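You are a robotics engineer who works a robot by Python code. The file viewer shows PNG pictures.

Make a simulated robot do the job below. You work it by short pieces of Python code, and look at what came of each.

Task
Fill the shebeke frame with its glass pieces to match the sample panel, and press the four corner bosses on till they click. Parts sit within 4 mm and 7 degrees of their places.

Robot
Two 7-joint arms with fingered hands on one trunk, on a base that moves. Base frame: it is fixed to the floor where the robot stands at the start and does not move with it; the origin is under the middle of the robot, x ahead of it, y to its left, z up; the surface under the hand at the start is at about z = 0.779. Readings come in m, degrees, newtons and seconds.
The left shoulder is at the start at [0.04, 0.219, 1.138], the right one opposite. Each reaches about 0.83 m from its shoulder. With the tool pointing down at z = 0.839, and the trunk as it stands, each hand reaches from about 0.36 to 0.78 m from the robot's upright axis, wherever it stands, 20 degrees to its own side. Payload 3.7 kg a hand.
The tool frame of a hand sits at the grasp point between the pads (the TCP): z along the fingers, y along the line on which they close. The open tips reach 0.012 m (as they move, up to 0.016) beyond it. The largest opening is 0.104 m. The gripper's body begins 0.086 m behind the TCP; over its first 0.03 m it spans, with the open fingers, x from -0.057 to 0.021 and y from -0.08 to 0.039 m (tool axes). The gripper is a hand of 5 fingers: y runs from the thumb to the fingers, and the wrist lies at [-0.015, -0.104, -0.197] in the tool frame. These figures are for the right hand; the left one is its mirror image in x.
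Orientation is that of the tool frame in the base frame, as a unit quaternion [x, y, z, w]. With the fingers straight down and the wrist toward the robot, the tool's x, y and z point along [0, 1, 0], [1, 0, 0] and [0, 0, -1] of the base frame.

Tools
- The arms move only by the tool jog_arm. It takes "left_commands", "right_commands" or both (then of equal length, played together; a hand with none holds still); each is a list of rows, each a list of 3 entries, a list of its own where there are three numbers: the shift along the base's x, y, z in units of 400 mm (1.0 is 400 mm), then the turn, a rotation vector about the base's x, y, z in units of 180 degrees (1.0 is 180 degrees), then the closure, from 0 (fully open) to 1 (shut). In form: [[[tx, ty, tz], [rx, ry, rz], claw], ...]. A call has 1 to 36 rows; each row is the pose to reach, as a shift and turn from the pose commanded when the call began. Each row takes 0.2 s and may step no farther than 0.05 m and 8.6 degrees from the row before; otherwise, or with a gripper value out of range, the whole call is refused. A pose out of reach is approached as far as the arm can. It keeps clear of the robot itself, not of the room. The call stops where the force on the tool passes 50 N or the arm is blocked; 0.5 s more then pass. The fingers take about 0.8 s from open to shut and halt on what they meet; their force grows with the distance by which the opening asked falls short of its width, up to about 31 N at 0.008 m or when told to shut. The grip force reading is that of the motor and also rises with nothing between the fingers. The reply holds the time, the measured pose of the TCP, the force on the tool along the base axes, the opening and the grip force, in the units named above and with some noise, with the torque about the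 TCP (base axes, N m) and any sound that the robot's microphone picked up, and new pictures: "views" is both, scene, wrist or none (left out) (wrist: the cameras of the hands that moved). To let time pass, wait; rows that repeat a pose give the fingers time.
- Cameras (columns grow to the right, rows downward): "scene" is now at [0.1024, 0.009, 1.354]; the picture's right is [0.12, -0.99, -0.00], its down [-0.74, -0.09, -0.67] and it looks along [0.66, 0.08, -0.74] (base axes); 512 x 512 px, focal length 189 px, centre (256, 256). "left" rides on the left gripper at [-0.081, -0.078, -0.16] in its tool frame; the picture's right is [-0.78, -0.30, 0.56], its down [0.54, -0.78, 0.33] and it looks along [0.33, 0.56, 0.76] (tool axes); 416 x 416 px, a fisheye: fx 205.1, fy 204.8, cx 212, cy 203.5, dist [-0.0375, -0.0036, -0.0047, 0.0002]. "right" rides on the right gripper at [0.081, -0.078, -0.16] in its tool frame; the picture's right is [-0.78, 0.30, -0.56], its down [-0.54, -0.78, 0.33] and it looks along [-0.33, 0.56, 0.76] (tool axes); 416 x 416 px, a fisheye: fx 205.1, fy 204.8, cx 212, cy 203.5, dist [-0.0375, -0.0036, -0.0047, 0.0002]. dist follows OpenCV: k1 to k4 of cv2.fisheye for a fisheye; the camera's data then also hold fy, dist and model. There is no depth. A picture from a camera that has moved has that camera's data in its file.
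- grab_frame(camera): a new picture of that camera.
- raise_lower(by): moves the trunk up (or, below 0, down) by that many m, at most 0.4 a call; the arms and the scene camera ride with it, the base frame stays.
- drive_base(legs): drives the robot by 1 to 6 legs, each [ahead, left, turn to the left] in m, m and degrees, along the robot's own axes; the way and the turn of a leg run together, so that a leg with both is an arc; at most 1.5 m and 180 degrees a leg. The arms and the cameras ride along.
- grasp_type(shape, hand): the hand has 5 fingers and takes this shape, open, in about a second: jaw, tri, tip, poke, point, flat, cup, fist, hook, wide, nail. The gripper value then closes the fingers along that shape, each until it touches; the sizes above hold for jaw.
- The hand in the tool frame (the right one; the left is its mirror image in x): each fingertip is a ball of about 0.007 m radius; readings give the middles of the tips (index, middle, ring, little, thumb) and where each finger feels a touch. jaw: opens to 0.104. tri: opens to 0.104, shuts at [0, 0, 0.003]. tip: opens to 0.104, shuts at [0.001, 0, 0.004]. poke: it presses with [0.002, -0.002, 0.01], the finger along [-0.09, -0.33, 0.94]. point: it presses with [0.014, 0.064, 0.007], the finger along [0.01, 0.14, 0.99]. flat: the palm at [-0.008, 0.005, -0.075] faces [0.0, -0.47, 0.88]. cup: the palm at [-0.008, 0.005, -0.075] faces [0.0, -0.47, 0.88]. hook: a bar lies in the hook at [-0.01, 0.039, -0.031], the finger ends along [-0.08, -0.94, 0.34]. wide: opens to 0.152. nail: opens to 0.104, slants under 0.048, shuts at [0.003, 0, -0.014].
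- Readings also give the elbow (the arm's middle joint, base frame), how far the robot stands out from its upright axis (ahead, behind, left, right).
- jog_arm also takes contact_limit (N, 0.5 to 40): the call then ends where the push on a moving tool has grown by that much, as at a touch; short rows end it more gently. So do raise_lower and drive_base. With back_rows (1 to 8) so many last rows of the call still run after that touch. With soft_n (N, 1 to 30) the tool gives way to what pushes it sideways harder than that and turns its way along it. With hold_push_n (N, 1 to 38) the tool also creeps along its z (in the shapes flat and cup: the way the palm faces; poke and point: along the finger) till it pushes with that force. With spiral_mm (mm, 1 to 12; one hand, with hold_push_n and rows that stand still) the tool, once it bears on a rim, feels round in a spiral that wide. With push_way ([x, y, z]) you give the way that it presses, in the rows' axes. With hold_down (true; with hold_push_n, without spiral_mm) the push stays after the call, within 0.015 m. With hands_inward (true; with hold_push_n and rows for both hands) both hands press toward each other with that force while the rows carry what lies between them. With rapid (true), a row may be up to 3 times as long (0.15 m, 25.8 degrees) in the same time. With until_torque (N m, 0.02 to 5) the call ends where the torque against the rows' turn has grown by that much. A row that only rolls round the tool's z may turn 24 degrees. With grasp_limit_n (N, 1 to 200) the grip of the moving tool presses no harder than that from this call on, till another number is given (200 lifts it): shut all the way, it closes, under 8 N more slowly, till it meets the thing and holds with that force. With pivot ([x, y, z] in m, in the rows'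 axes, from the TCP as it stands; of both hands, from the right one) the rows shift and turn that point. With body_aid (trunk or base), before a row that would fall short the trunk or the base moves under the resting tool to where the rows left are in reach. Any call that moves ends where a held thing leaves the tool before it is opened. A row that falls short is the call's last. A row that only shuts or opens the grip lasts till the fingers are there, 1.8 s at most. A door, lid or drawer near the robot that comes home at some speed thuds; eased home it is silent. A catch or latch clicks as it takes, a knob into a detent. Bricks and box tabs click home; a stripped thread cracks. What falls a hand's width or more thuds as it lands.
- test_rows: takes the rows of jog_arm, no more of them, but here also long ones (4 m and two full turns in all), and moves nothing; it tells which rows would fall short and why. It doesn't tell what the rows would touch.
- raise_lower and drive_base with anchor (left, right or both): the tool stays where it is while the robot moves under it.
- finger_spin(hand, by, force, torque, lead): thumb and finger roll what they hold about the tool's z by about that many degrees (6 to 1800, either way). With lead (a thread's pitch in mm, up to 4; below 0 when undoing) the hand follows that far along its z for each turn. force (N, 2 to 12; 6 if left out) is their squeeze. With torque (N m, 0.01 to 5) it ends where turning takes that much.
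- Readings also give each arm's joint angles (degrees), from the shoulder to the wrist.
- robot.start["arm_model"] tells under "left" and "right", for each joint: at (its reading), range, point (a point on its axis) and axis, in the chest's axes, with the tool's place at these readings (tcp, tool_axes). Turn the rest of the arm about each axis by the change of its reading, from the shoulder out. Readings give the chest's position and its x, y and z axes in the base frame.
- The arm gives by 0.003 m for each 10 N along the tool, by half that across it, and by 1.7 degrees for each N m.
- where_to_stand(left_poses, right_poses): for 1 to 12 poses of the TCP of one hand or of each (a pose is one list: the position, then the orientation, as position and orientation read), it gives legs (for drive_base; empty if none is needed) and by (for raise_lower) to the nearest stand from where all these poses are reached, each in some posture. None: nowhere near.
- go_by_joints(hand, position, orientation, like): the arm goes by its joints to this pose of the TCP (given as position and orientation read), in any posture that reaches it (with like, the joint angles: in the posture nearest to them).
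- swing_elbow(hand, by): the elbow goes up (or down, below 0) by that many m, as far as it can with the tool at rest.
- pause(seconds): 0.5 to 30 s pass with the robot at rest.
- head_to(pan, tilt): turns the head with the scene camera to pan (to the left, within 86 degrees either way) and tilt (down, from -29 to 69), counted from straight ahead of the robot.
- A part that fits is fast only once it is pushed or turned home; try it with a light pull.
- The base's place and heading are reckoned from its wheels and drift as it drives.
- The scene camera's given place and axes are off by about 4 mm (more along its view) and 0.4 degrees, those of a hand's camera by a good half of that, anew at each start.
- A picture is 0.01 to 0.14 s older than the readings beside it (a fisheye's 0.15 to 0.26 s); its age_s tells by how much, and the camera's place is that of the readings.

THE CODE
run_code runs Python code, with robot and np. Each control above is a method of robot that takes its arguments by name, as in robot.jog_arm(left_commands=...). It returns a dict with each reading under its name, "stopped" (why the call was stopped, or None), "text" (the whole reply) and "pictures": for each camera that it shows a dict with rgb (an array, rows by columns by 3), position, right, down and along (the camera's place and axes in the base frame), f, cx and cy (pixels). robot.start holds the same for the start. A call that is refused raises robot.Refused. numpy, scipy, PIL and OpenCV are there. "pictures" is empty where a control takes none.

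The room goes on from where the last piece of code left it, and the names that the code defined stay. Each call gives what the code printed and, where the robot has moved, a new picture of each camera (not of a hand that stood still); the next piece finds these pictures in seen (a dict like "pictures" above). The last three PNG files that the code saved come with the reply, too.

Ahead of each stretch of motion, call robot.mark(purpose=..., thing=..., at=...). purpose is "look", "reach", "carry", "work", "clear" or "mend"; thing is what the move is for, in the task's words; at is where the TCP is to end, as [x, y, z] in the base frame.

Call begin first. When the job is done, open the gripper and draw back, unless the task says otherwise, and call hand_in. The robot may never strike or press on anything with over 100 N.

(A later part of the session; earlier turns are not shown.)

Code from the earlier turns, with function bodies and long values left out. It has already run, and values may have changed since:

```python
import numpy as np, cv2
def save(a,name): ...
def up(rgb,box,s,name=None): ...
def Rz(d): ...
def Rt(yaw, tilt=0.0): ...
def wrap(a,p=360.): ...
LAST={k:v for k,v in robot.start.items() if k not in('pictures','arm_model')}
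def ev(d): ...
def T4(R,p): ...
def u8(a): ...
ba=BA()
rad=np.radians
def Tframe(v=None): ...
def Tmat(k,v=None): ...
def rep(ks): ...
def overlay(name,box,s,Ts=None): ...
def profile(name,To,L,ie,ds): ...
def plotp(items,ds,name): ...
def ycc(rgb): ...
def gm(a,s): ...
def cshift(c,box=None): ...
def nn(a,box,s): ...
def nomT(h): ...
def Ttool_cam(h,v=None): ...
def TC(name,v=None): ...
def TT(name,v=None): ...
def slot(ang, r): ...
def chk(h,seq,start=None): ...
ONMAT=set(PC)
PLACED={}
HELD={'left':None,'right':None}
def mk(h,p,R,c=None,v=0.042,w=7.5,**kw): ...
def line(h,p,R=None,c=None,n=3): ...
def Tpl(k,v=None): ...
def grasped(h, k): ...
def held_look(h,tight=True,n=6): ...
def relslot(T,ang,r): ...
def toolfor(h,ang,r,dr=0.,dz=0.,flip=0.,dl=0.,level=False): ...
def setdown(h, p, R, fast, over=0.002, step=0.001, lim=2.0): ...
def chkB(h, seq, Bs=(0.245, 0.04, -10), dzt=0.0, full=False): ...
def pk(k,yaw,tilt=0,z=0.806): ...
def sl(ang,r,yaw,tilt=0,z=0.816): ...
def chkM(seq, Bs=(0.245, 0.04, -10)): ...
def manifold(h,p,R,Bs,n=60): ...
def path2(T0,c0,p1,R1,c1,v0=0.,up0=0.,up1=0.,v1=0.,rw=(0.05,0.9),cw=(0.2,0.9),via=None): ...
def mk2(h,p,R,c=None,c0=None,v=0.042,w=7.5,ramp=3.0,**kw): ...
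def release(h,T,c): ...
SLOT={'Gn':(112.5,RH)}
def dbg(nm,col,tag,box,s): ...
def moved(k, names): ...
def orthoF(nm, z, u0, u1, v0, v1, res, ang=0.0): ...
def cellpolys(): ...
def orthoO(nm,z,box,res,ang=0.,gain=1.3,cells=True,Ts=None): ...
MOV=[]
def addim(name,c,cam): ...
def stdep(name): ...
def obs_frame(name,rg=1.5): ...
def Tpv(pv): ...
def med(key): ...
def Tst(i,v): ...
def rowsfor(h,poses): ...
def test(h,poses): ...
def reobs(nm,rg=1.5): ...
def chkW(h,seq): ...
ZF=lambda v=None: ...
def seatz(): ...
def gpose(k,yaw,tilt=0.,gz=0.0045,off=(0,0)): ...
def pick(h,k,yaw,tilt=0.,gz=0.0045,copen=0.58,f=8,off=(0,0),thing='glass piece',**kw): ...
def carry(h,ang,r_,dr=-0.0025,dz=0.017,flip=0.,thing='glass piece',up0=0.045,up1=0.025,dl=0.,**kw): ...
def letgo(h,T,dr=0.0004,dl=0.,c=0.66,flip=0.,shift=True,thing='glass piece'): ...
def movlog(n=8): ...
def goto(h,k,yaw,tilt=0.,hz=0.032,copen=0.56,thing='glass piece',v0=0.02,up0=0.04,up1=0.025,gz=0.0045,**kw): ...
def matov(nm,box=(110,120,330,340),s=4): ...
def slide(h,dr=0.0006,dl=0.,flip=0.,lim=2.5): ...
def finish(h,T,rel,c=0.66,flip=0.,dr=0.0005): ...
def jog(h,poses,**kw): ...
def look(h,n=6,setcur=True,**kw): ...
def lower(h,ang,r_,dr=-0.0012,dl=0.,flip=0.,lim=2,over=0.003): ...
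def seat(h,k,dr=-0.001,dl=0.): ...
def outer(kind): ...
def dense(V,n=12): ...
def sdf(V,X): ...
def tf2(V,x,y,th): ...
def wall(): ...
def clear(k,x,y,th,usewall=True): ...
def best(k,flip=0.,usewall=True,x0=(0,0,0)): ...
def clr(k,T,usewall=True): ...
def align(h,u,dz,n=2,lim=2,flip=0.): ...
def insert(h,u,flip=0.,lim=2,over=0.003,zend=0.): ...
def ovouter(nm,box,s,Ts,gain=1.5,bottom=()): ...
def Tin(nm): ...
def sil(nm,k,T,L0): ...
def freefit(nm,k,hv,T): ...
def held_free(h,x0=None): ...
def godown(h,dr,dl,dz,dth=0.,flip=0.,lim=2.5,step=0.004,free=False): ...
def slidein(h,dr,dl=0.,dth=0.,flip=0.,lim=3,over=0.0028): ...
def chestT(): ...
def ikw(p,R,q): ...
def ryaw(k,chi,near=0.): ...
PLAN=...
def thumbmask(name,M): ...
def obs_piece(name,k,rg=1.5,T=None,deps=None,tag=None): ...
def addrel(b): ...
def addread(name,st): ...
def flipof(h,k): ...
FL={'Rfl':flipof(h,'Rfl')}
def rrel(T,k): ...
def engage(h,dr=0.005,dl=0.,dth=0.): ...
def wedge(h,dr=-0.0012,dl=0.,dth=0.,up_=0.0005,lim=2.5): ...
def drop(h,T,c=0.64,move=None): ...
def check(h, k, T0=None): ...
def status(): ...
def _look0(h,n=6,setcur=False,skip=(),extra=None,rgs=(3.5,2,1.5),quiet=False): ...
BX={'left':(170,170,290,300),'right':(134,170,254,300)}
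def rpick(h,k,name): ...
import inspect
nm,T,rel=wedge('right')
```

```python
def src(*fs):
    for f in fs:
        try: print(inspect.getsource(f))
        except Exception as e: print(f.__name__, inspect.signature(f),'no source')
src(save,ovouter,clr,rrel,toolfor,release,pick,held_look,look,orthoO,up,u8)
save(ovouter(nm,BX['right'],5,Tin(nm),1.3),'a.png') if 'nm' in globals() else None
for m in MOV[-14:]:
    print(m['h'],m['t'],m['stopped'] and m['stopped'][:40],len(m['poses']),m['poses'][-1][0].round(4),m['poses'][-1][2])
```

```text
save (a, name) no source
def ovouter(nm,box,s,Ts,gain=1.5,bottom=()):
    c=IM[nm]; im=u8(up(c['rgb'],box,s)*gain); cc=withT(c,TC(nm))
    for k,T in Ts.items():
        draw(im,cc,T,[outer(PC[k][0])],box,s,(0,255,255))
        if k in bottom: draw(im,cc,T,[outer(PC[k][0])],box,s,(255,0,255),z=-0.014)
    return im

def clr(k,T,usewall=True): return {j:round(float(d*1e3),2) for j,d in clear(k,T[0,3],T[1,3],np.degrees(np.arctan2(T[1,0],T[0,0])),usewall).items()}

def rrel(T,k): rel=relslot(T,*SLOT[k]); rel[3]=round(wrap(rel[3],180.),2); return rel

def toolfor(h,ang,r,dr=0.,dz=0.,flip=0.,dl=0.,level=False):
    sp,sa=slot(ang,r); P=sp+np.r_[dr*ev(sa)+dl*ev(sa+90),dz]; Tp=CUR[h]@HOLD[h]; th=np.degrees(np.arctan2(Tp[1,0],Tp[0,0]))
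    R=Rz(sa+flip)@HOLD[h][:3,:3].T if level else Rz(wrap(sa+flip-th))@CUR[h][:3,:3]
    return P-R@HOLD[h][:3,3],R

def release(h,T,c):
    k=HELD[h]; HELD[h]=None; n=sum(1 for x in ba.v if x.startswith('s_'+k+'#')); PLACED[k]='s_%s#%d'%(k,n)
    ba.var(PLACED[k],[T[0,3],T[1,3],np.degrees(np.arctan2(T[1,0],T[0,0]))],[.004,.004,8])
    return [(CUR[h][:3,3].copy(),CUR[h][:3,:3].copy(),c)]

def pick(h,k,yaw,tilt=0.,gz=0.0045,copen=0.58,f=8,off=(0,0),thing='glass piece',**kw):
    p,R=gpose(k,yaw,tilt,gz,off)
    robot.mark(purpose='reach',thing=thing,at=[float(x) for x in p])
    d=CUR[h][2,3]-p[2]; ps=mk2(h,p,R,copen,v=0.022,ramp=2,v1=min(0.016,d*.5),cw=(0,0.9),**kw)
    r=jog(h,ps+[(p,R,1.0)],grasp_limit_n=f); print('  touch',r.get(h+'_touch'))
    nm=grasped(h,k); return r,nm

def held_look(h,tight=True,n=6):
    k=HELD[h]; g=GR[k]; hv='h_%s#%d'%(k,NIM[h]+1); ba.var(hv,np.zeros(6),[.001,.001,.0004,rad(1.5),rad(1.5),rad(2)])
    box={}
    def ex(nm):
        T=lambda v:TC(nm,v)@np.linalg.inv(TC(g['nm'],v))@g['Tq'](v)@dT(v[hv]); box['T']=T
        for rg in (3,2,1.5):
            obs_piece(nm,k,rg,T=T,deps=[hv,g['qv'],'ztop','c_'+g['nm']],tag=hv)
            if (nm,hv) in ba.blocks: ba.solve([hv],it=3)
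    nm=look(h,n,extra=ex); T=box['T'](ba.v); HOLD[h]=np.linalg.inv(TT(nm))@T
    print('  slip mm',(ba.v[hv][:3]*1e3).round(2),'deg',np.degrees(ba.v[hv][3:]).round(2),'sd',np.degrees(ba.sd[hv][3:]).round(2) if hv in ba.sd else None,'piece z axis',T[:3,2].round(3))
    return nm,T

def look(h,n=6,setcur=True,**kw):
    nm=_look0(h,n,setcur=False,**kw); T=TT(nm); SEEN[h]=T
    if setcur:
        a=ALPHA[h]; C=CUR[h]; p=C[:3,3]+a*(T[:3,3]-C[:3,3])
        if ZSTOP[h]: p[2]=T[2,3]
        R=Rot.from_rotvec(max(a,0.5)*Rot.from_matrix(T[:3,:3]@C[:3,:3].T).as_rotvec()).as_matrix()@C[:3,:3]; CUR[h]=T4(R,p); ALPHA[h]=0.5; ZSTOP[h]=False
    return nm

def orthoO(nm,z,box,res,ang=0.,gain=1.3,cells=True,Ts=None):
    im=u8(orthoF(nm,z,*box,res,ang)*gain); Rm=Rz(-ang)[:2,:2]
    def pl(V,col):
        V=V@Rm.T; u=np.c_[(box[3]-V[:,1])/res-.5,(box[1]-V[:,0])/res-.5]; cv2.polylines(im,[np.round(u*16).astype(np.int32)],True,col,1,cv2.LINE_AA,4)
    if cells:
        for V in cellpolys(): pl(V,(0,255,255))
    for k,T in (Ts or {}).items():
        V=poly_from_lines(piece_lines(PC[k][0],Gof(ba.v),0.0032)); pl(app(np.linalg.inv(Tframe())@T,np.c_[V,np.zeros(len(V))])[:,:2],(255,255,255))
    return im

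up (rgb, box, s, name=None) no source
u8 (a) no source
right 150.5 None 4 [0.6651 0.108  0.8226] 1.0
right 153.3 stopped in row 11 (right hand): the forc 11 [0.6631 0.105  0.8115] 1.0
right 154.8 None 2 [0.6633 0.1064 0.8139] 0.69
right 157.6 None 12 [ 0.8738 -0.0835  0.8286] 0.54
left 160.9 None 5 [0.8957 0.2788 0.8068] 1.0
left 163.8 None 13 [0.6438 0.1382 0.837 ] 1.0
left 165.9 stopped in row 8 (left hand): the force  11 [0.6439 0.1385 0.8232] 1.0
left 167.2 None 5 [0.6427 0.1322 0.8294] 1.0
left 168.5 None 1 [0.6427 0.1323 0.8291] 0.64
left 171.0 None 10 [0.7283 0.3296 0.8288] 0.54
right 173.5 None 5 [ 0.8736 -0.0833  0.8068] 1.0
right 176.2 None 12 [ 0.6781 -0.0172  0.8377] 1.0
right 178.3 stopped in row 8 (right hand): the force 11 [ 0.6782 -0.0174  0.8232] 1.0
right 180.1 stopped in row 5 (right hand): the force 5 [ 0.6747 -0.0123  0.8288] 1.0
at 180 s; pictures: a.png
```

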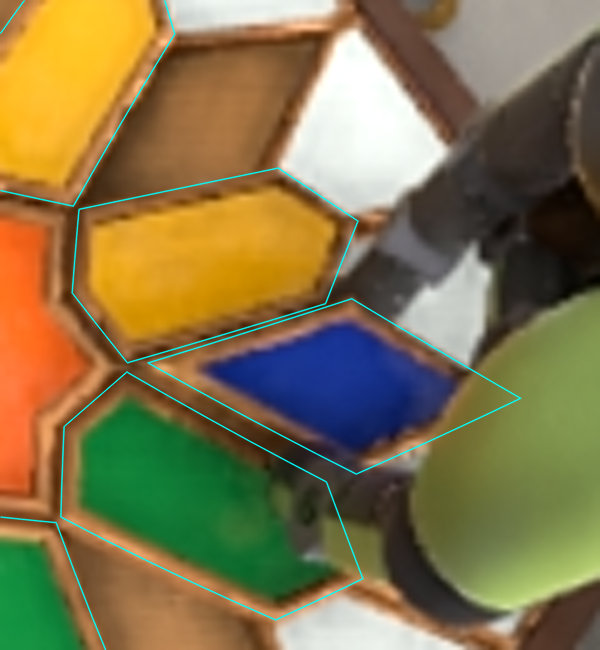

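```python
nm,T,rel=wedge('right',dr=-0.0010,dl=0.0003,up_=0.0003)
save(ovouter(nm,BX['right'],5,Tin(nm),1.3),'a.png')
```

```text
t 180.7 stopped None {}
  right [0.6776, -0.0119, 0.8293] yaw 11.6 z [-0.001 -0.004 -1.   ] F [-0.1, -0.7, 0.4] open 0.0258 grip 10.3 q [75.0, 21.5, -97.5, 112.5, 35.5, -74.0, 78.9]
R39 tool [ 0.6752 -0.0137  0.8283] yaw 11.54 vs expected mm [ 0.3 -1.7 -0.4] deg [-0.09  0.11  0.16]
    {'frame': (1357, 0.12), 'Br': (54, 0.05), 'Rr': (75, 0.2), 'Rl': (58, 0.15), 'Rf': (48, 0.17), 's_Gn#6': (133, 0.07), 's_Yl#1': (105, 0.08), 's_Gl#2': (106, 0.12), 's_Gf#1': (144, 0.06), 's_Yf1#1': (120, 0.11), 's_Yf2#0': (145, 0.1), 's_Yr#0': (116, 0.08), 's_Gr#1': (125, 0.05), 's_Rfl#0': (117, 0.07), 'h_Bf#39': (90, 0.07)} read [-2.5  0.1  1.2]
  slip mm [ 0.19 -0.02  0.02] deg [-0.33 -0.38  0.63] sd [1.2  1.04 0.48] piece z axis [0.002 0.011 1.   ]
REL [ 0.59 -0.49 10.66  0.31] {'Gl': 0.23, 'Yf1': 1.22, 'wall': -0.05} tool over tops 12.2 [[0.0004, 0.0141, 0.0036], None, None, None, [0.0004, -0.019, 0.0047]]
at 181 s; pictures: scene, a.png
```

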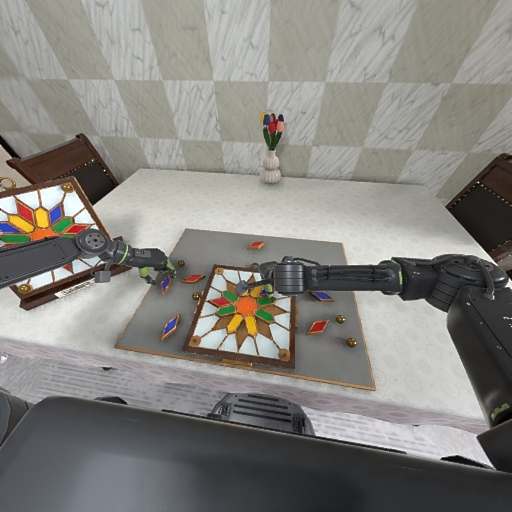

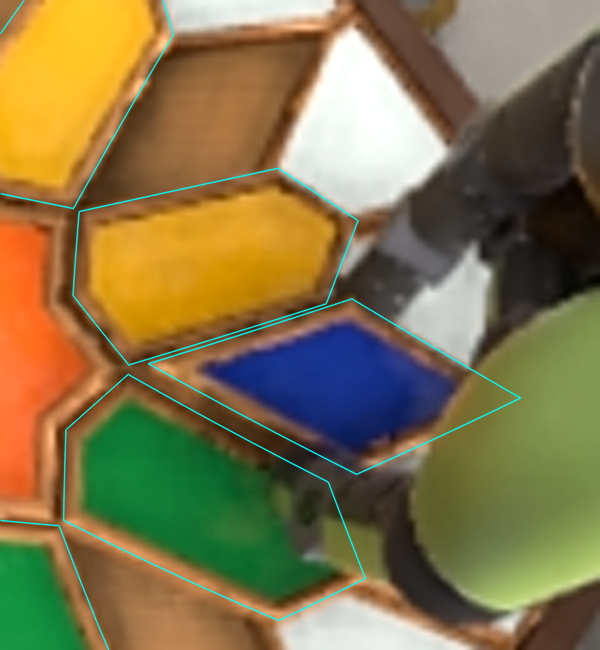

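```python
sp,sa=slot(*SLOT['Bf'])
mv=np.r_[-0.0007*ev(sa)+0.0004*ev(sa+90),0.]
nm,Tf=drop('right',T,move=mv)
save(ovouter(nm,BX['right'],5,Tin(nm),1.3),'a.png')
```

```text
t 181.8 stopped None {}
  right [0.6779, -0.0101, 0.8283] yaw 11.6 z [-0.001 -0.004 -1.   ] F [-0.2, 0.1, 0.4] open 0.0364 grip 0.0 q [75.0, 21.2, -97.5, 112.4, 35.4, -74.1, 79.0]
{'right_touch': [None, None, None, None, [0.0035, -0.0324, 0.0111]]}
   Yf1 shifted by [-0.5   2.02 -0.04] n 120
   Yr shifted by [-0.23  0.68 -0.93] n 116
  free fit Bf [-0.97  0.48 -0.08 -0.09] z axis [0.019 0.034 0.999] sd z 2.6 n 94 0.12
R40 tool [ 0.6751 -0.0105  0.8281] yaw 11.56 vs expected mm [ 0.1  1.9 -0.3] deg [0.03 0.01 0.07]
    {'frame': (1354, 0.13), 'Br': (54, 0.09), 'Rr': (75, 0.19), 'Rl': (60, 0.17), 'Rf': (49, 0.18), 's_Gn#6': (134, 0.06), 's_Yl#1': (105, 0.06), 's_Gl#2': (98, 0.1), 's_Gf#1': (144, 0.08), 's_Yf1#2': (120, 0.07), 's_Yf2#0': (145, 0.09), 's_Yr#1': (116, 0.08), 's_Gr#1': (125, 0.04), 's_Rfl#0': (118, 0.07), 's_Bf#0': (95, 0.13)} read [-1.1  0.   0.4]
  seated fit [-0.96  0.46  0.   -0.06] 95 0.13
at 182 s; pictures: scene, right, a.png
```

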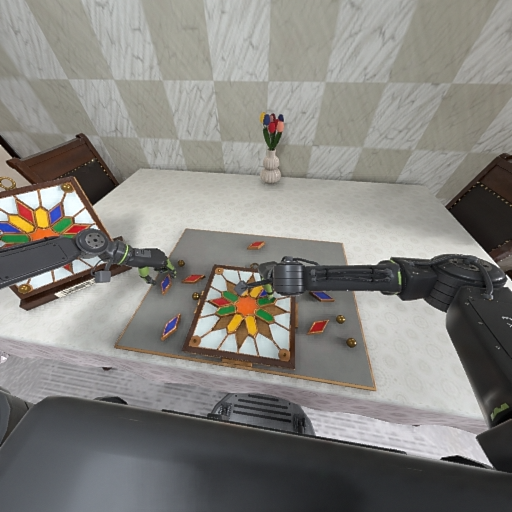

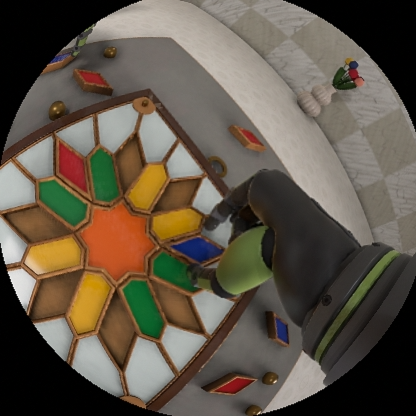

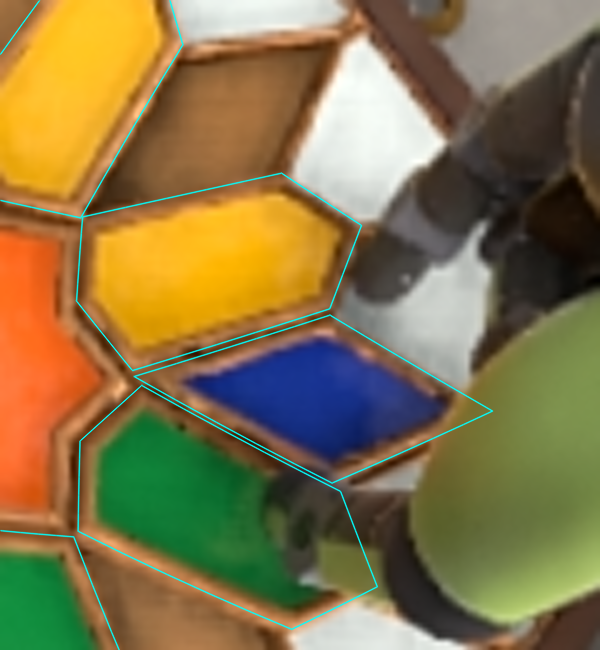

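```python
nm=goto('right','Rf',ryaw('Rf',PLAN['Rf'][1]),0,hz=0.022,copen=0.54,gz=0.0031,thing='red glass piece')
status()
ok,img=rpick('left','Bl','blue glass piece'); print(ok); save(img,'a.png')
```

```text
t 184.3 stopped None {}
  right [0.9037, 0.012, 0.8317] yaw -0.3 z [ 0.     0.003 -1.   ] F [-0.1, 0.3, -0.9] open 0.0464 grip 0.0 q [76.2, -8.3, -88.2, 40.7, 50.2, -55.2, 50.9]
R41 tool [0.9011 0.0121 0.8305] yaw -0.34 vs expected mm [-1.9  1.2  1.7] deg [ 0.33 -0.04 -0.21]
    {'frame': (322, 0.06), 'Rf': (103, 0.1)} read [-0.6  0.4  1.3]
   Rf [  0.902    0.0109 -67.5595] piece in tool mm [-0.4 -0.4 22.9]
placed {'Gn': [0.92, 0.43, -0.58], 'Yl': [1.49, 0.12, 0.03], 'Gl': [1.25, -0.22, -0.02], 'Gf': [1.45, 0.14, -0.07], 'Yf1': [-0.27, 1.52, 0.09], 'Yf2': [1.2, 0.02, -0.06], 'Yr': [0.58, 0.37, -1.33], 'Gr': [-0.01, -0.16, -0.38], 'Rfl': [0.4, -0.54, -0.34], 'Bf': [-0.95, 0.47, -0.05]} dzp [0.0083]
L41 tool [0.7303 0.3297 0.8272] yaw -66.42 vs expected mm [ 1.4 -0.  -1.3] deg [ 0.06  0.05 -0.05]
    {'frame': (923, 0.13), 'Bn': (115, 0.09), 'Bl': (111, 0.08), 'Rl': (83, 0.14), 's_Rfl#0': (58, 0.06)} read [-0.2  2.3  1. ]
t 186.7 stopped None {}
  left [0.7303, 0.3279, 0.8061] yaw -66.5 z [-0.002 -0.002 -1.   ] F [-0.9, 0.2, 0.4] open 0.0264 grip 9.8 q [77.5, 79.4, -102.0, 95.8, 119.8, -41.3, -60.4]
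  touch [[-0.0001, 0.0133, 0.0037], None, None, None, [0.0008, -0.0174, 0.0026]]
L42 tool [0.7281 0.3289 0.8059] yaw -66.41 vs expected mm [-0.1 -0.7 -1. ] deg [-0.03  0.14 -0.  ]
    {'frame': (883, 0.13), 'Bn': (125, 0.07), 'Rl': (84, 0.16), 's_Gn#6': (55, 0.08), 's_Rfl#0': (58, 0.09), 'q_Bl#0': (93, 0.08)} read [ 1.  -0.   0.5]
  moved by pinch [ 0.3   0.01 -0.72] in tool mm [ 0.6 -1.5 -0.6] sd [0.22 0.15 0.35]
True
at 187 s; pictures: scene, right, left, a.png
```

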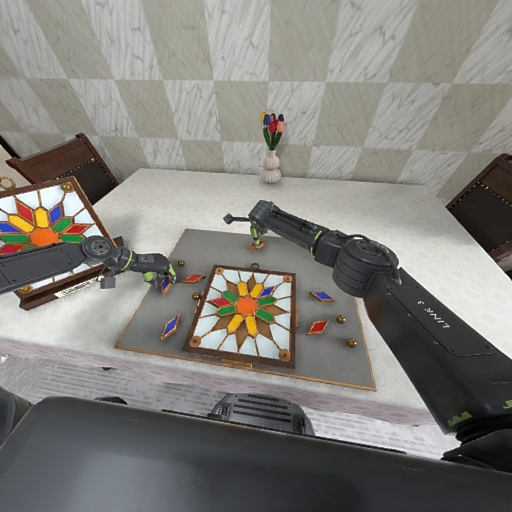

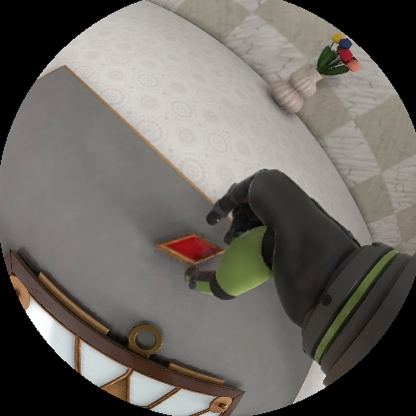

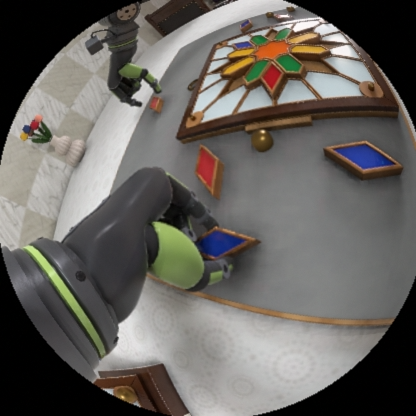

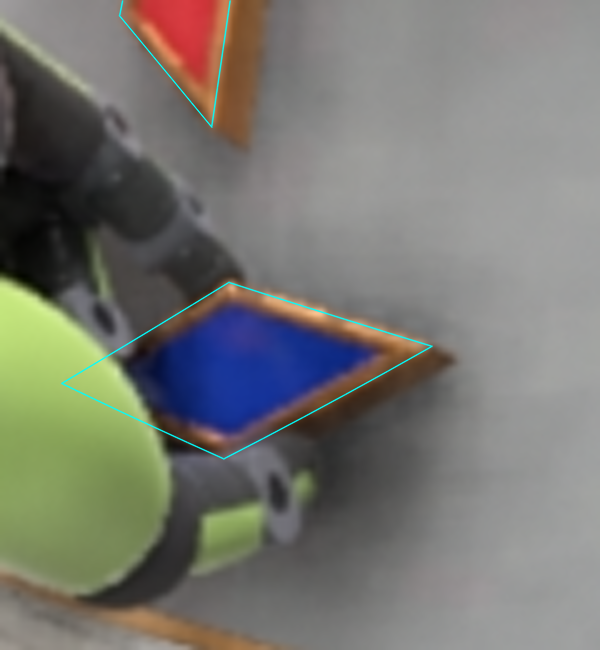

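```python
k='Bl'
nm,T=carry('left',*SLOT[k],dr=0.005,dz=0.020,flip=FL[k],thing='blue glass piece')
if nm: save(ovouter(nm,BX['left'],5,Tin(nm),1.3),'a.png')
```

```text
t 189.4 stopped None {}
  left [0.7038, 0.1013, 0.835] yaw -32.4 z [-0.004 -0.002 -1.   ] F [-0.6, 0.0, -0.5] open 0.0253 grip 9.4 q [77.3, 53.7, -99.0, 124.2, 39.5, -57.7, 63.2]
   Yr shifted by [-0.09 -0.34 -0.25] n 118
L43 tool [0.7001 0.1014 0.8364] yaw -32.31 vs expected mm [0.7 1.  0.7] deg [0.02 0.22 0.15]
    {'frame': (1336, 0.12), 'Br': (49, 0.18), 'Rl': (69, 0.12), 'Rf': (18, 0.35), 's_Gn#6': (141, 0.09), 's_Yl#1': (108, 0.11), 's_Gl#2': (118, 0.09), 's_Gf#1': (125, 0.08), 's_Yf1#2': (115, 0.12), 's_Yf2#0': (131, 0.13), 's_Yr#2': (118, 0.12), 's_Gr#1': (125, 0.09), 's_Rfl#0': (128, 0.09), 's_Bf#0': (106, 0.06), 'h_Bl#43': (97, 0.09)} read [-0.8 -0.3 -1.2]
  slip mm [-0.47  0.16  0.08] deg [-0.57 -0.95  0.44] sd [1.15 1.02 0.54] piece z axis [-0.016 -0.002  1.   ]
REL (out,left,up,deg) [ 5.68  0.63 20.84  0.67]
at 189 s; pictures: scene, left, a.png
```

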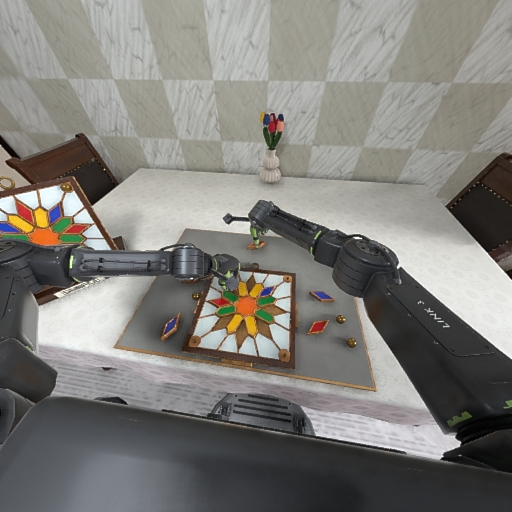

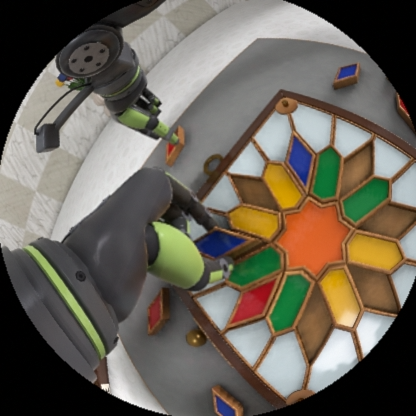

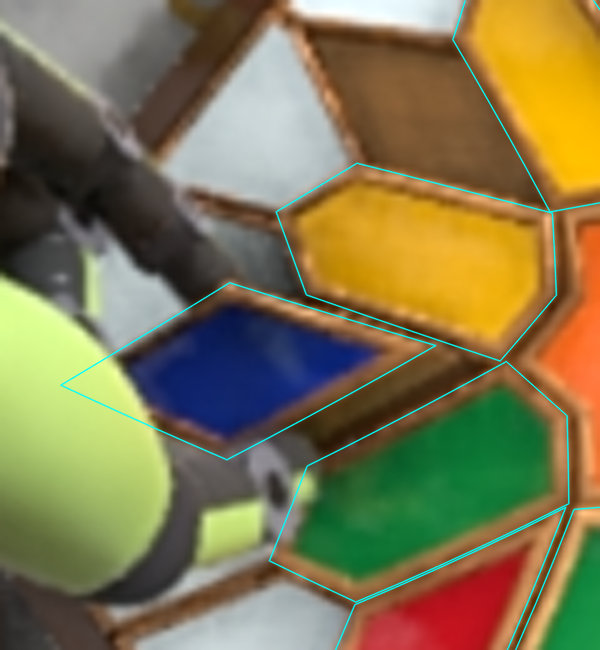

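```python
nm,T,rel=engage('left')
if 7<rel[2]<13.5 and abs(rel[1])<2.5:
    nm,T,rel=wedge('left')
save(ovouter(nm,BX['left'],5,Tin(nm),1.3),'a.png')
```

```text
t 191.4 stopped stopped in row 8 (left hand): the force on the tool changed by as much as w {}
  left [0.7019, 0.1001, 0.8283] yaw -32.9 z [-0.004 -0.002 -1.   ] F [0.6, 0.4, 0.8] open 0.0254 grip 10.0 q [77.4, 53.2, -100.5, 123.3, 38.5, -56.2, 63.6]
L44 tool [0.6999 0.1007 0.8284] yaw -32.84 vs expected mm [0.  0.2 2.5] deg [0.01 0.28 0.14]
    {'frame': (1314, 0.11), 'Br': (48, 0.2), 'Rl': (70, 0.15), 'Rf': (24, 0.3), 's_Gn#6': (147, 0.09), 's_Yl#1': (110, 0.07), 's_Gl#2': (122, 0.07), 's_Gf#1': (131, 0.07), 's_Yf1#2': (117, 0.12), 's_Yf2#0': (138, 0.12), 's_Yr#2': (121, 0.08), 's_Gr#1': (115, 0.09), 's_Rfl#0': (131, 0.1), 's_Bf#0': (108, 0.05), 'h_Bl#44': (100, 0.14)} read [0.5 0.9 0.1]
  slip mm [-0.38 -0.03  0.06] deg [-0.51 -0.5   0.82] sd [1.13 1.01 0.52] piece z axis [-0.006  0.002  1.   ]
REL [ 5.18 -0.05 12.83  0.55] {'Yr': 1.43, 'Gr': 2.17, 'wall': -3.45} tool over tops 12.2 [[-0.0001, 0.0134, 0.0039], None, None, None, [-0.0013, -0.0188, 0.0041]]
t 192.8 stopped None {}
  left [0.697, 0.0959, 0.8298] yaw -33.4 z [ 0.002 -0.004 -1.   ] F [0.6, 0.1, 0.1] open 0.0254 grip 10.0 q [77.0, 52.9, -100.4, 124.5, 37.3, -57.1, 64.4]
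   Yf1 shifted by [ 0.06 -0.88  0.29] n 115
   Yr shifted by [-0.36 -0.51  1.24] n 119
L45 tool [0.6956 0.0974 0.8293] yaw -33.38 vs expected mm [0.9 0.3 0.4] deg [-0.04 -0.35  0.01]
    {'frame': (1336, 0.12), 'Br': (48, 0.15), 'Rl': (68, 0.12), 'Rf': (23, 0.41), 's_Gn#6': (146, 0.07), 's_Yl#1': (114, 0.09), 's_Gl#2': (122, 0.08), 's_Gf#1': (132, 0.08), 's_Yf1#3': (115, 0.1), 's_Yf2#0': (140, 0.11), 's_Yr#3': (119, 0.12), 's_Gr#1': (103, 0.09), 's_Rfl#0': (128, 0.08), 's_Bf#0': (106, 0.05), 'h_Bl#45': (99, 0.12)} read [1.6 0.8 0.7]
  slip mm [-0.41 -0.09  0.07] deg [-0.63 -0.73  0.84] sd [1.12 1.01 0.52] piece z axis [-0.018  0.002  1.   ]
REL [-0.29 -0.31 13.71  0.06] {'Yr': 0.28, 'Gr': 0.32, 'wall': 0.49} tool over tops 12.9 [[0.0003, 0.0145, 0.0037], None, None, None, [-0.0008, -0.0185, 0.0031]]
at 193 s; pictures: scene, left, a.png
```

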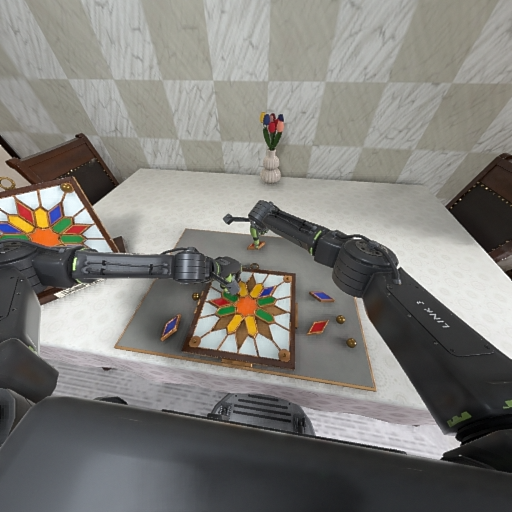

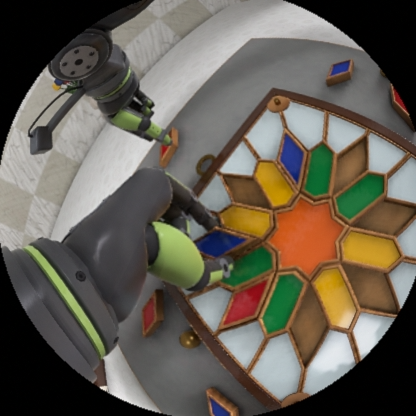

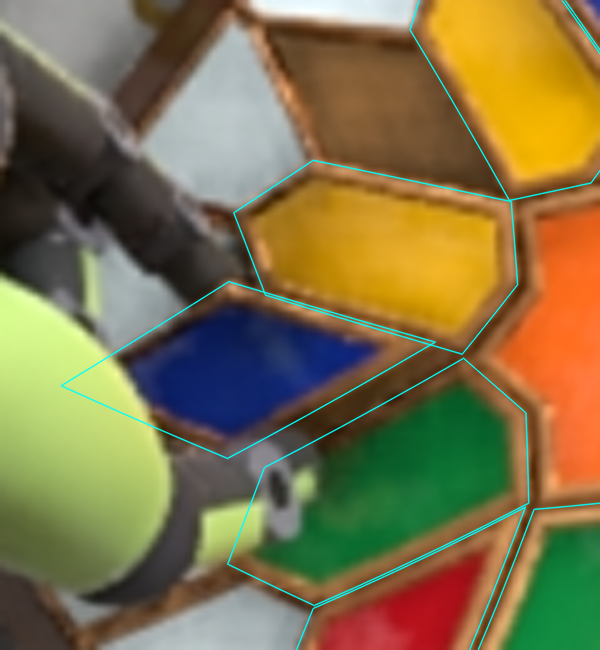

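```python
nm,Tf=drop('left',T,move=np.array([0,0,-0.0008]))
save(ovouter(nm,BX['left'],5,Tin(nm),1.3),'a.png')
```

```text
t 194.3 stopped None {}
  left [0.6959, 0.0967, 0.8301] yaw -33.4 z [ 0.002 -0.004 -1.   ] F [0.9, 0.2, 0.5] open 0.038 grip 0.0 q [76.9, 53.0, -100.4, 124.5, 37.3, -57.0, 64.4]
{}
   Yf1 shifted by [-0.06 -0.29  0.1 ] n 115
   Gr shifted by [-0.28  0.22  0.42] n 101
   Rfl shifted by [-0.27  0.14  0.24] n 127
  free fit Bl [ 0.2  -0.46 -1.37 -0.32] z axis [-0.041  0.01   0.999] sd z 1.7 n 109 0.07
L46 tool [0.6943 0.0972 0.8291] yaw -33.36 vs expected mm [-1.  -0.1  0.8] deg [-0.02 -0.1   0.02]
    {'frame': (1350, 0.12), 'Br': (48, 0.18), 'Rl': (68, 0.18), 'Rf': (20, 0.34), 's_Gn#6': (146, 0.08), 's_Yl#1': (115, 0.11), 's_Gl#2': (122, 0.07), 's_Gf#1': (132, 0.06), 's_Yf1#4': (115, 0.1), 's_Yf2#0': (141, 0.11), 's_Yr#3': (119, 0.09), 's_Gr#2': (101, 0.09), 's_Rfl#1': (127, 0.08), 's_Bf#0': (105, 0.1), 's_Bl#0': (110, 0.08)} read [0.7 1.2 1.2]
  seated fit [-0.52 -0.22  0.   -0.93] 110 0.08
at 194 s; pictures: scene, left, a.png
```

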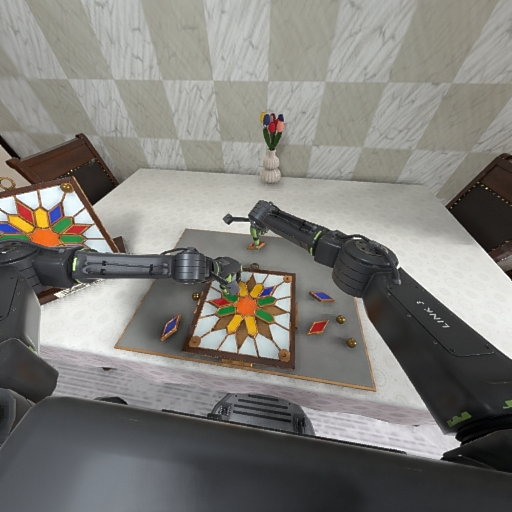

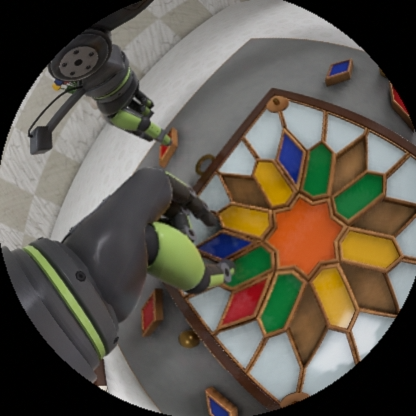

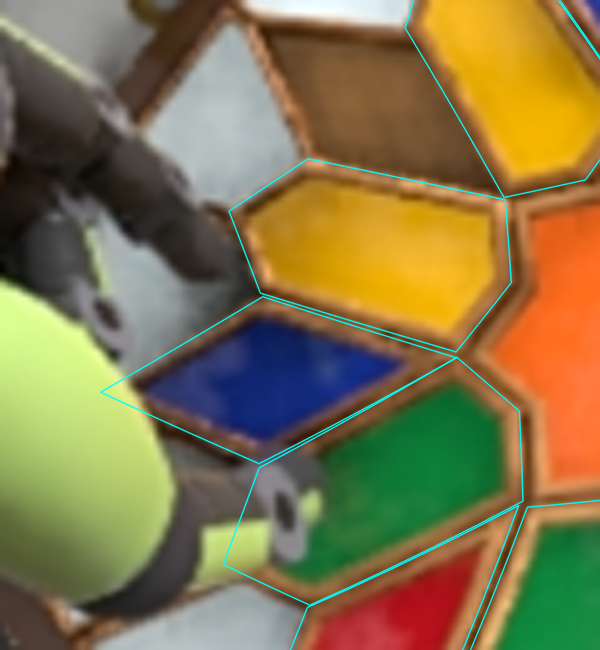

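```python
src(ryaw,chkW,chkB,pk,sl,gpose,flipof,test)
for k in ONMAT: print(k,ba.v['p_'+k].round(4),PLAN[k],'pick yaw',ryaw(k,PLAN[k][1]))
print(clr('Rf',T4(Rz(slot(*SLOT['Rf'])[1]),slot(*SLOT['Rf'])[0])))
```

```text
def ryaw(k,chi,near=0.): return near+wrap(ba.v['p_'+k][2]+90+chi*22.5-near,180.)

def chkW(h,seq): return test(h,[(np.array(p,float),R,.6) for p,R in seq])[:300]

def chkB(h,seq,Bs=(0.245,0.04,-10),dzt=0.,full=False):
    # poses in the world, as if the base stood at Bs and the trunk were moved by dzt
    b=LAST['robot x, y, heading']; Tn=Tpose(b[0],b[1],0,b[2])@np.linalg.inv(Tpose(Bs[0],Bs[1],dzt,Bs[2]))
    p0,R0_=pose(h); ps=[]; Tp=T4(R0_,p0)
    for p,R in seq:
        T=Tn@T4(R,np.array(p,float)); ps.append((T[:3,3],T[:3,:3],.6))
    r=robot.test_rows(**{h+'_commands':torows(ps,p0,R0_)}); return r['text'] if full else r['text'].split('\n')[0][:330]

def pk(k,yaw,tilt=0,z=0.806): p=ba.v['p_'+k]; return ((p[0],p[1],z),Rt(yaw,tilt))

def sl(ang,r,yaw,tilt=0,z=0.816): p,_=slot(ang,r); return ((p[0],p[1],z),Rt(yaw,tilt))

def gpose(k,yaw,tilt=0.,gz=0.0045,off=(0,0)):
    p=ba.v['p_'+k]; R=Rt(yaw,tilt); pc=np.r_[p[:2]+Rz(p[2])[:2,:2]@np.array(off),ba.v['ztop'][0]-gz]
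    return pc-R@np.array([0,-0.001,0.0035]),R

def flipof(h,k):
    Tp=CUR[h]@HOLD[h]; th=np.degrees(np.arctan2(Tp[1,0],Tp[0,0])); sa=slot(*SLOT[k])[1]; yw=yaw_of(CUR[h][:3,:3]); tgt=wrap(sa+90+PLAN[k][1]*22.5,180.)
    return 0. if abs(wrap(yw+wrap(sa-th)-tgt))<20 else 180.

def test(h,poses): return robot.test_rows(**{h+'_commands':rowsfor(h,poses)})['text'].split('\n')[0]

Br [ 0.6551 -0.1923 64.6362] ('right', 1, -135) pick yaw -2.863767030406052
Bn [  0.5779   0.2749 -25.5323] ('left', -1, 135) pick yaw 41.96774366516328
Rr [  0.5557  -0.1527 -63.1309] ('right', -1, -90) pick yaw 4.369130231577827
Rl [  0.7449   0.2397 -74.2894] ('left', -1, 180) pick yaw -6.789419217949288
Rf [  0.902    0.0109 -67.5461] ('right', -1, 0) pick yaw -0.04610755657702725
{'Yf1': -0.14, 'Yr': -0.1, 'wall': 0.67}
at 194 s; pictures: none, as the robot has not moved
```

```python
def pyaw(k): return wrap(slot(*SLOT[k])[1]+90+PLAN[k][1]*22.5,180.)
def seqk(k):
    yk=ryaw(k,PLAN[k][1]); yp=pyaw(k)
    return [pk(k,yk,0,0.83),pk(k,yk,0,0.806),pk(k,yk,0,0.85),sl(*SLOT[k],yp,0,0.85),sl(*SLOT[k],yp,0,0.826)]
for k in ('Rl','Bn','Br','Rr'):
    h=PLAN[k][0]; print(k,h,'pick',round(ryaw(k,PLAN[k][1]),1),'place',round(pyaw(k),1),slot(*SLOT[k])[0].round(3))
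    print('   here',chkW(h,seqk(k)))
```

```text
Rl left pick -6.8 place 56.8 [0.547 0.068 0.816]
   here left hand would fall short: row 4, 5 (row 4: joint 6, 7 at its end (1 is at the shoulder); short by 0.034 m and 8.0 degrees; another posture of the arm reaches the last pose; with body_aid the robot looks for a place from which the rows are in reach)
Bn left pick 42.0 place 11.8 [0.582 0.12  0.816]
   here left hand would fall short: row 1, 2, 3, 4 (row 1: joint 4 at its end (1 is at the shoulder); short by 0.084 m and 30.0 degrees; another posture of the arm reaches the last pose; with body_aid the robot looks for a place from which the rows are in reach)
Br right pick -2.9 place -33.2 [0.56  0.007 0.816]
   here every row is in reach
Rr right pick 4.4 place -33.2 [ 0.612 -0.027  0.816]
   here right hand would fall short: row 3 (row 3: joint 4 at its end (1 is at the shoulder); short by 0.015 m and 0.0 degrees; another posture of the arm reaches the last pose; with body_aid the robot looks for a place from which the rows are in reach)
at 194 s; pictures: scene
```

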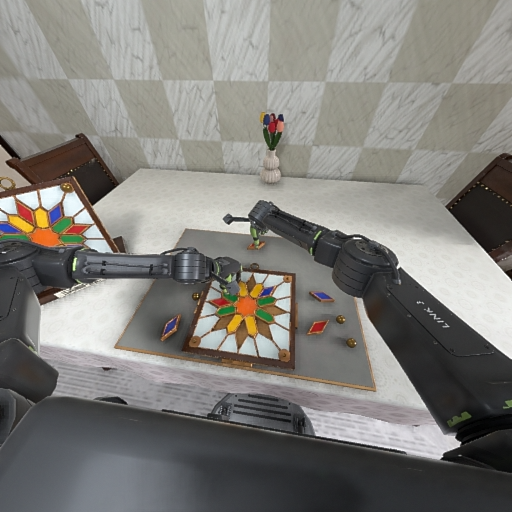

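```python
b=LAST['robot x, y, heading']; print(b, LAST.get('trunk_height'), [k for k in LAST.keys()])
for d in (0.08,0.11,0.14,0.17):
    Bs=(b[0]-d*np.cos(rad(b[2])),b[1]-d*np.sin(rad(b[2])),b[2]); print('d',d,np.round(Bs,3))
    for k in ('Rl','Bn','Br','Rr'):
        print('   ',k,chkB(PLAN[k][0],seqk(k),Bs)[:150])
    for nmb,h,p,y in (('bossFL','left',(0.815,0.297),0),('pegFL','left',(0.771,0.151),0),('pegNL','left',(0.529,0.194),-10),('pegNR','right',(0.484,-0.043),0),('pegFR','right',(0.725,-0.088),0),('bossR2','right',(0.508,-0.233),-10)):
        print('   ',nmb,chkB(h,[((p[0],p[1],z),Rt(y,0)) for z in (0.86,0.83,0.803)],Bs)[:150])
```

```text
[0.2488, 0.0337, -10.0] None ['stopped', 'text', 'time', 'left_position', 'left_orientation', 'left_ft_force', 'left_ft_torque', 'left_opening', 'left_gripper_force', 'left_shape', 'left_fingertips', 'left_joint angles', 'left_elbow', 'right_position', 'right_orientation', 'right_ft_force', 'right_ft_torque', 'right_opening', 'right_gripper_force', 'right_shape', 'right_fingertips', 'right_joint angles', 'right_elbow', 'trunk travel left (down, up)', 'robot x, y, heading', 'stands out', 'chest position', 'chest axes', 'head pan, tilt', "left joints allow a turn about the tool's z of", "right joints allow a turn about the tool's z of", 'right_touch', 'stopped in row 9 (right hand)', 'stopped in row 6 (right hand)', 'left_mean force', 'right_mean force', 'stopped in row 9 (left hand)', 'left_touch', 'stopped in row 4 (left hand)', 'stopped in row 6 (left hand)', 'stopped in row 5 (left hand)', 'stopped in row 7 (left hand)', 'stopped in row 10 (left hand)', 'stopped in row 4 (right hand)', 'stopped in row 10 (right hand)', 'stopped in row 11 (right hand)', 'stopped in row 8 (left hand)', 'stopped in row 8 (right hand)', 'stopped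 in row 5 (right hand)']
d 0.08 [  0.17    0.048 -10.   ]
    Rl every row is in reach
    Bn every row is in reach
    Br every row is in reach
    Rr every row is in reach
    bossFL every row is in reach
    pegFL every row is in reach
    pegNL left hand would fall short: row 1, 2 (row 1: joint 4 at its end (1 is at the shoulder); short by 0.029 m and 5.0 degrees; another posture of the arm r
    pegNR every row is in reach
    pegFR every row is in reach
    bossR2 every row is in reach
d 0.11 [  0.14    0.053 -10.   ]
    Rl every row is in reach
    Bn every row is in reach
    Br every row is in reach
    Rr every row is in reach
    bossFL every row is in reach
    pegFL every row is in reach
    pegNL every row is in reach
    pegNR every row is in reach
    pegFR every row is in reach
    bossR2 every row is in reach
d 0.14 [  0.111   0.058 -10.   ]
    Rl every row is in reach
    Bn every row is in reach
    Br every row is in reach
    Rr every row is in reach
    bossFL every row is in reach
    pegFL every row is in reach
    pegNL every row is in reach
    pegNR every row is in reach
    pegFR every row is in reach
    bossR2 every row is in reach
d 0.17 [  0.081   0.063 -10.   ]
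    Rl left hand would fall short: row 4, 5 (row 4: the arm would meet the other arm; short by 0.017 m and 4.0 degrees; the last pose is in reach with the tr
    Bn every row is in reach
    Br every row is in reach
    Rr every row is in reach
    bossFL every row is in reach
    pegFL every row is in reach
    pegNL every row is in reach
    pegNR every row is in reach
    pegFR every row is in reach
    bossR2 every row is in reach
at 194 s; pictures: scene
```

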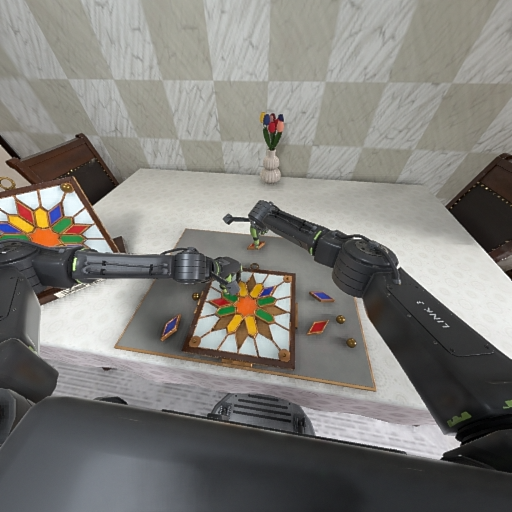

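```python
nm=goto('left','Rl',ryaw('Rl',PLAN['Rl'][1]),0,hz=0.022,copen=0.54,gz=0.0031,thing='red glass piece')
ok,img=rpick('right','Rf','red glass piece'); print(ok); save(img,'a.png')
```

```text
t 196.4 stopped None {}
  left [0.7508, 0.2395, 0.8279] yaw -7.1 z [-0.006  0.    -1.   ] F [0.5, 0.7, -0.1] open 0.0464 grip 0.2 q [76.6, 69.4, -98.8, 120.0, 38.4, -57.2, 71.4]
   Yr shifted by [0.1  0.29 0.35] n 97
L47 tool [0.7468 0.2418 0.8296] yaw -7.06 vs expected mm [1.  2.2 0.8] deg [-0.12  0.46 -0.27]
    {'frame': (939, 0.1), 'Bn': (65, 0.08), 'Rf': (36, 0.05), 's_Yr#4': (97, 0.04), 's_Gr#2': (109, 0.07), 's_Rfl#1': (143, 0.07), 'Rl': (115, 0.18)} read [ 1.6 -1.1 -1.5]
   Rl [  0.7449   0.2397 -74.2786] piece in tool mm [-0.7 -1.1 22.6]
R42 tool [0.9015 0.0117 0.8295] yaw -0.43 vs expected mm [-0.9  0.4  0.2] deg [ 0.2  -0.14 -0.2 ]
    {'frame': (317, 0.07), 'Rf': (102, 0.08)} read [-0.8  0.6  2. ]
t 199.1 stopped None {}
  right [0.9058, 0.0113, 0.8082] yaw 0.2 z [-0.     0.003 -1.   ] F [-0.4, -0.1, 0.1] open 0.028 grip 9.9 q [74.0, -10.1, -88.3, 36.2, 49.6, -52.1, 49.0]
  touch [[0.0007, 0.0139, 0.0041], None, None, None, [-0.0002, -0.0181, 0.0035]]
R43 tool [0.9029 0.0115 0.8064] yaw 0.09 vs expected mm [-0.1  0.6 -0.4] deg [ 0.17 -0.05  0.1 ]
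    {'frame': (251, 0.08), 'q_Rf#0': (89, 0.08)} read [-0.4  0.1  1.9]
  moved by pinch [-0.98  0.01  0.33] in tool mm [-0.6 -1.9 -0. ] sd [0.3  0.28 0.32]
True
at 199 s; pictures: scene, right, left, a.png
```

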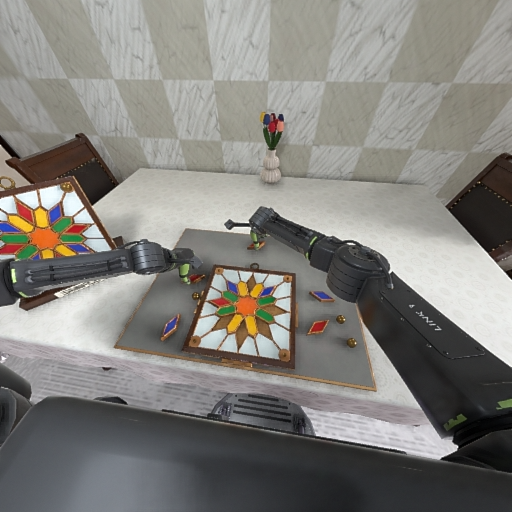

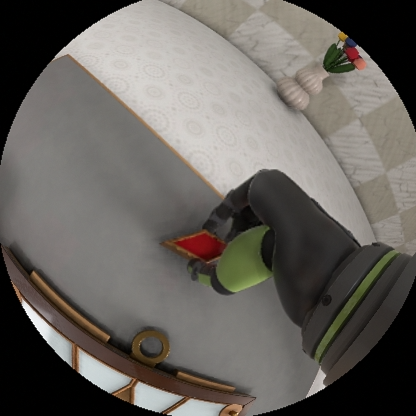

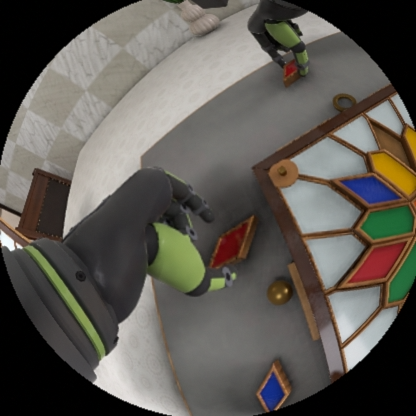

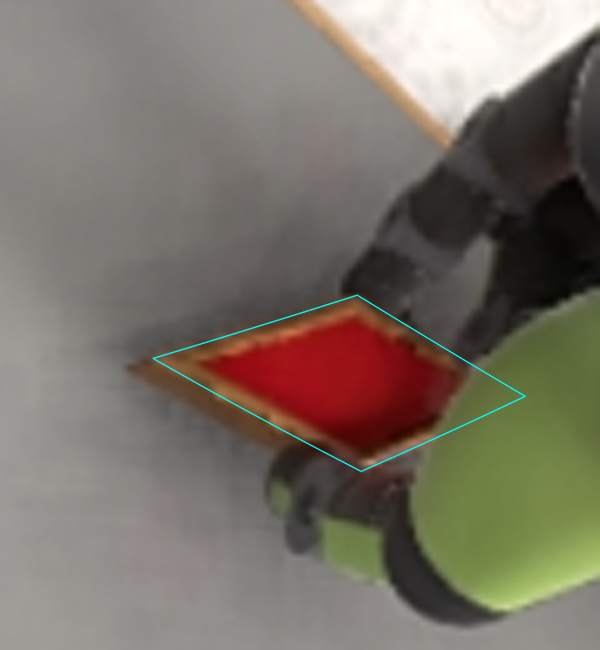

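```python
k='Rf'
nm,T=carry('right',*SLOT[k],dr=0.005,dz=0.020,flip=FL[k],thing='red glass piece')
if nm: save(ovouter(nm,BX['right'],5,Tin(nm),1.3),'a.png')
```

```text
t 202.4 stopped None {}
  right [0.7142, 0.0389, 0.8372] yaw 56.6 z [-0.004 -0.005 -1.   ] F [0.3, -0.2, -0.9] open 0.0279 grip 10.1 q [73.4, 17.7, -89.1, 93.1, 66.8, -50.5, 12.0]
   Bf shifted by [-0.13 -0.19  0.2 ] n 125
   Bl shifted by [-0.26  0.31  0.89] n 103
R44 tool [0.7119 0.0397 0.8374] yaw 56.68 vs expected mm [-0.7  0.7  1.2] deg [-0.32  0.14  0.11]
    {'frame': (1396, 0.12), 'Bn': (53, 0.23), 'Rl': (57, 0.15), 's_Gn#6': (119, 0.04), 's_Yl#1': (67, 0.1), 's_Gl#2': (139, 0.09), 's_Gf#1': (138, 0.11), 's_Yf1#4': (123, 0.06), 's_Yf2#0': (99, 0.13), 's_Yr#4': (118, 0.09), 's_Gr#2': (114, 0.06), 's_Rfl#1': (106, 0.05), 's_Bf#1': (125, 0.05), 's_Bl#1': (103, 0.07), 'h_Rf#44': (91, 0.07)} read [-0.4  0.6 -0. ]
  slip mm [-0.29  0.1  -0.06] deg [-0.09  0.27  0.52] sd [1.18 0.98 0.49] piece z axis [0.007 0.007 1.   ]
REL (out,left,up,deg) [ 3.89  0.7  21.11  0.65]
at 202 s; pictures: scene, right, a.png
```

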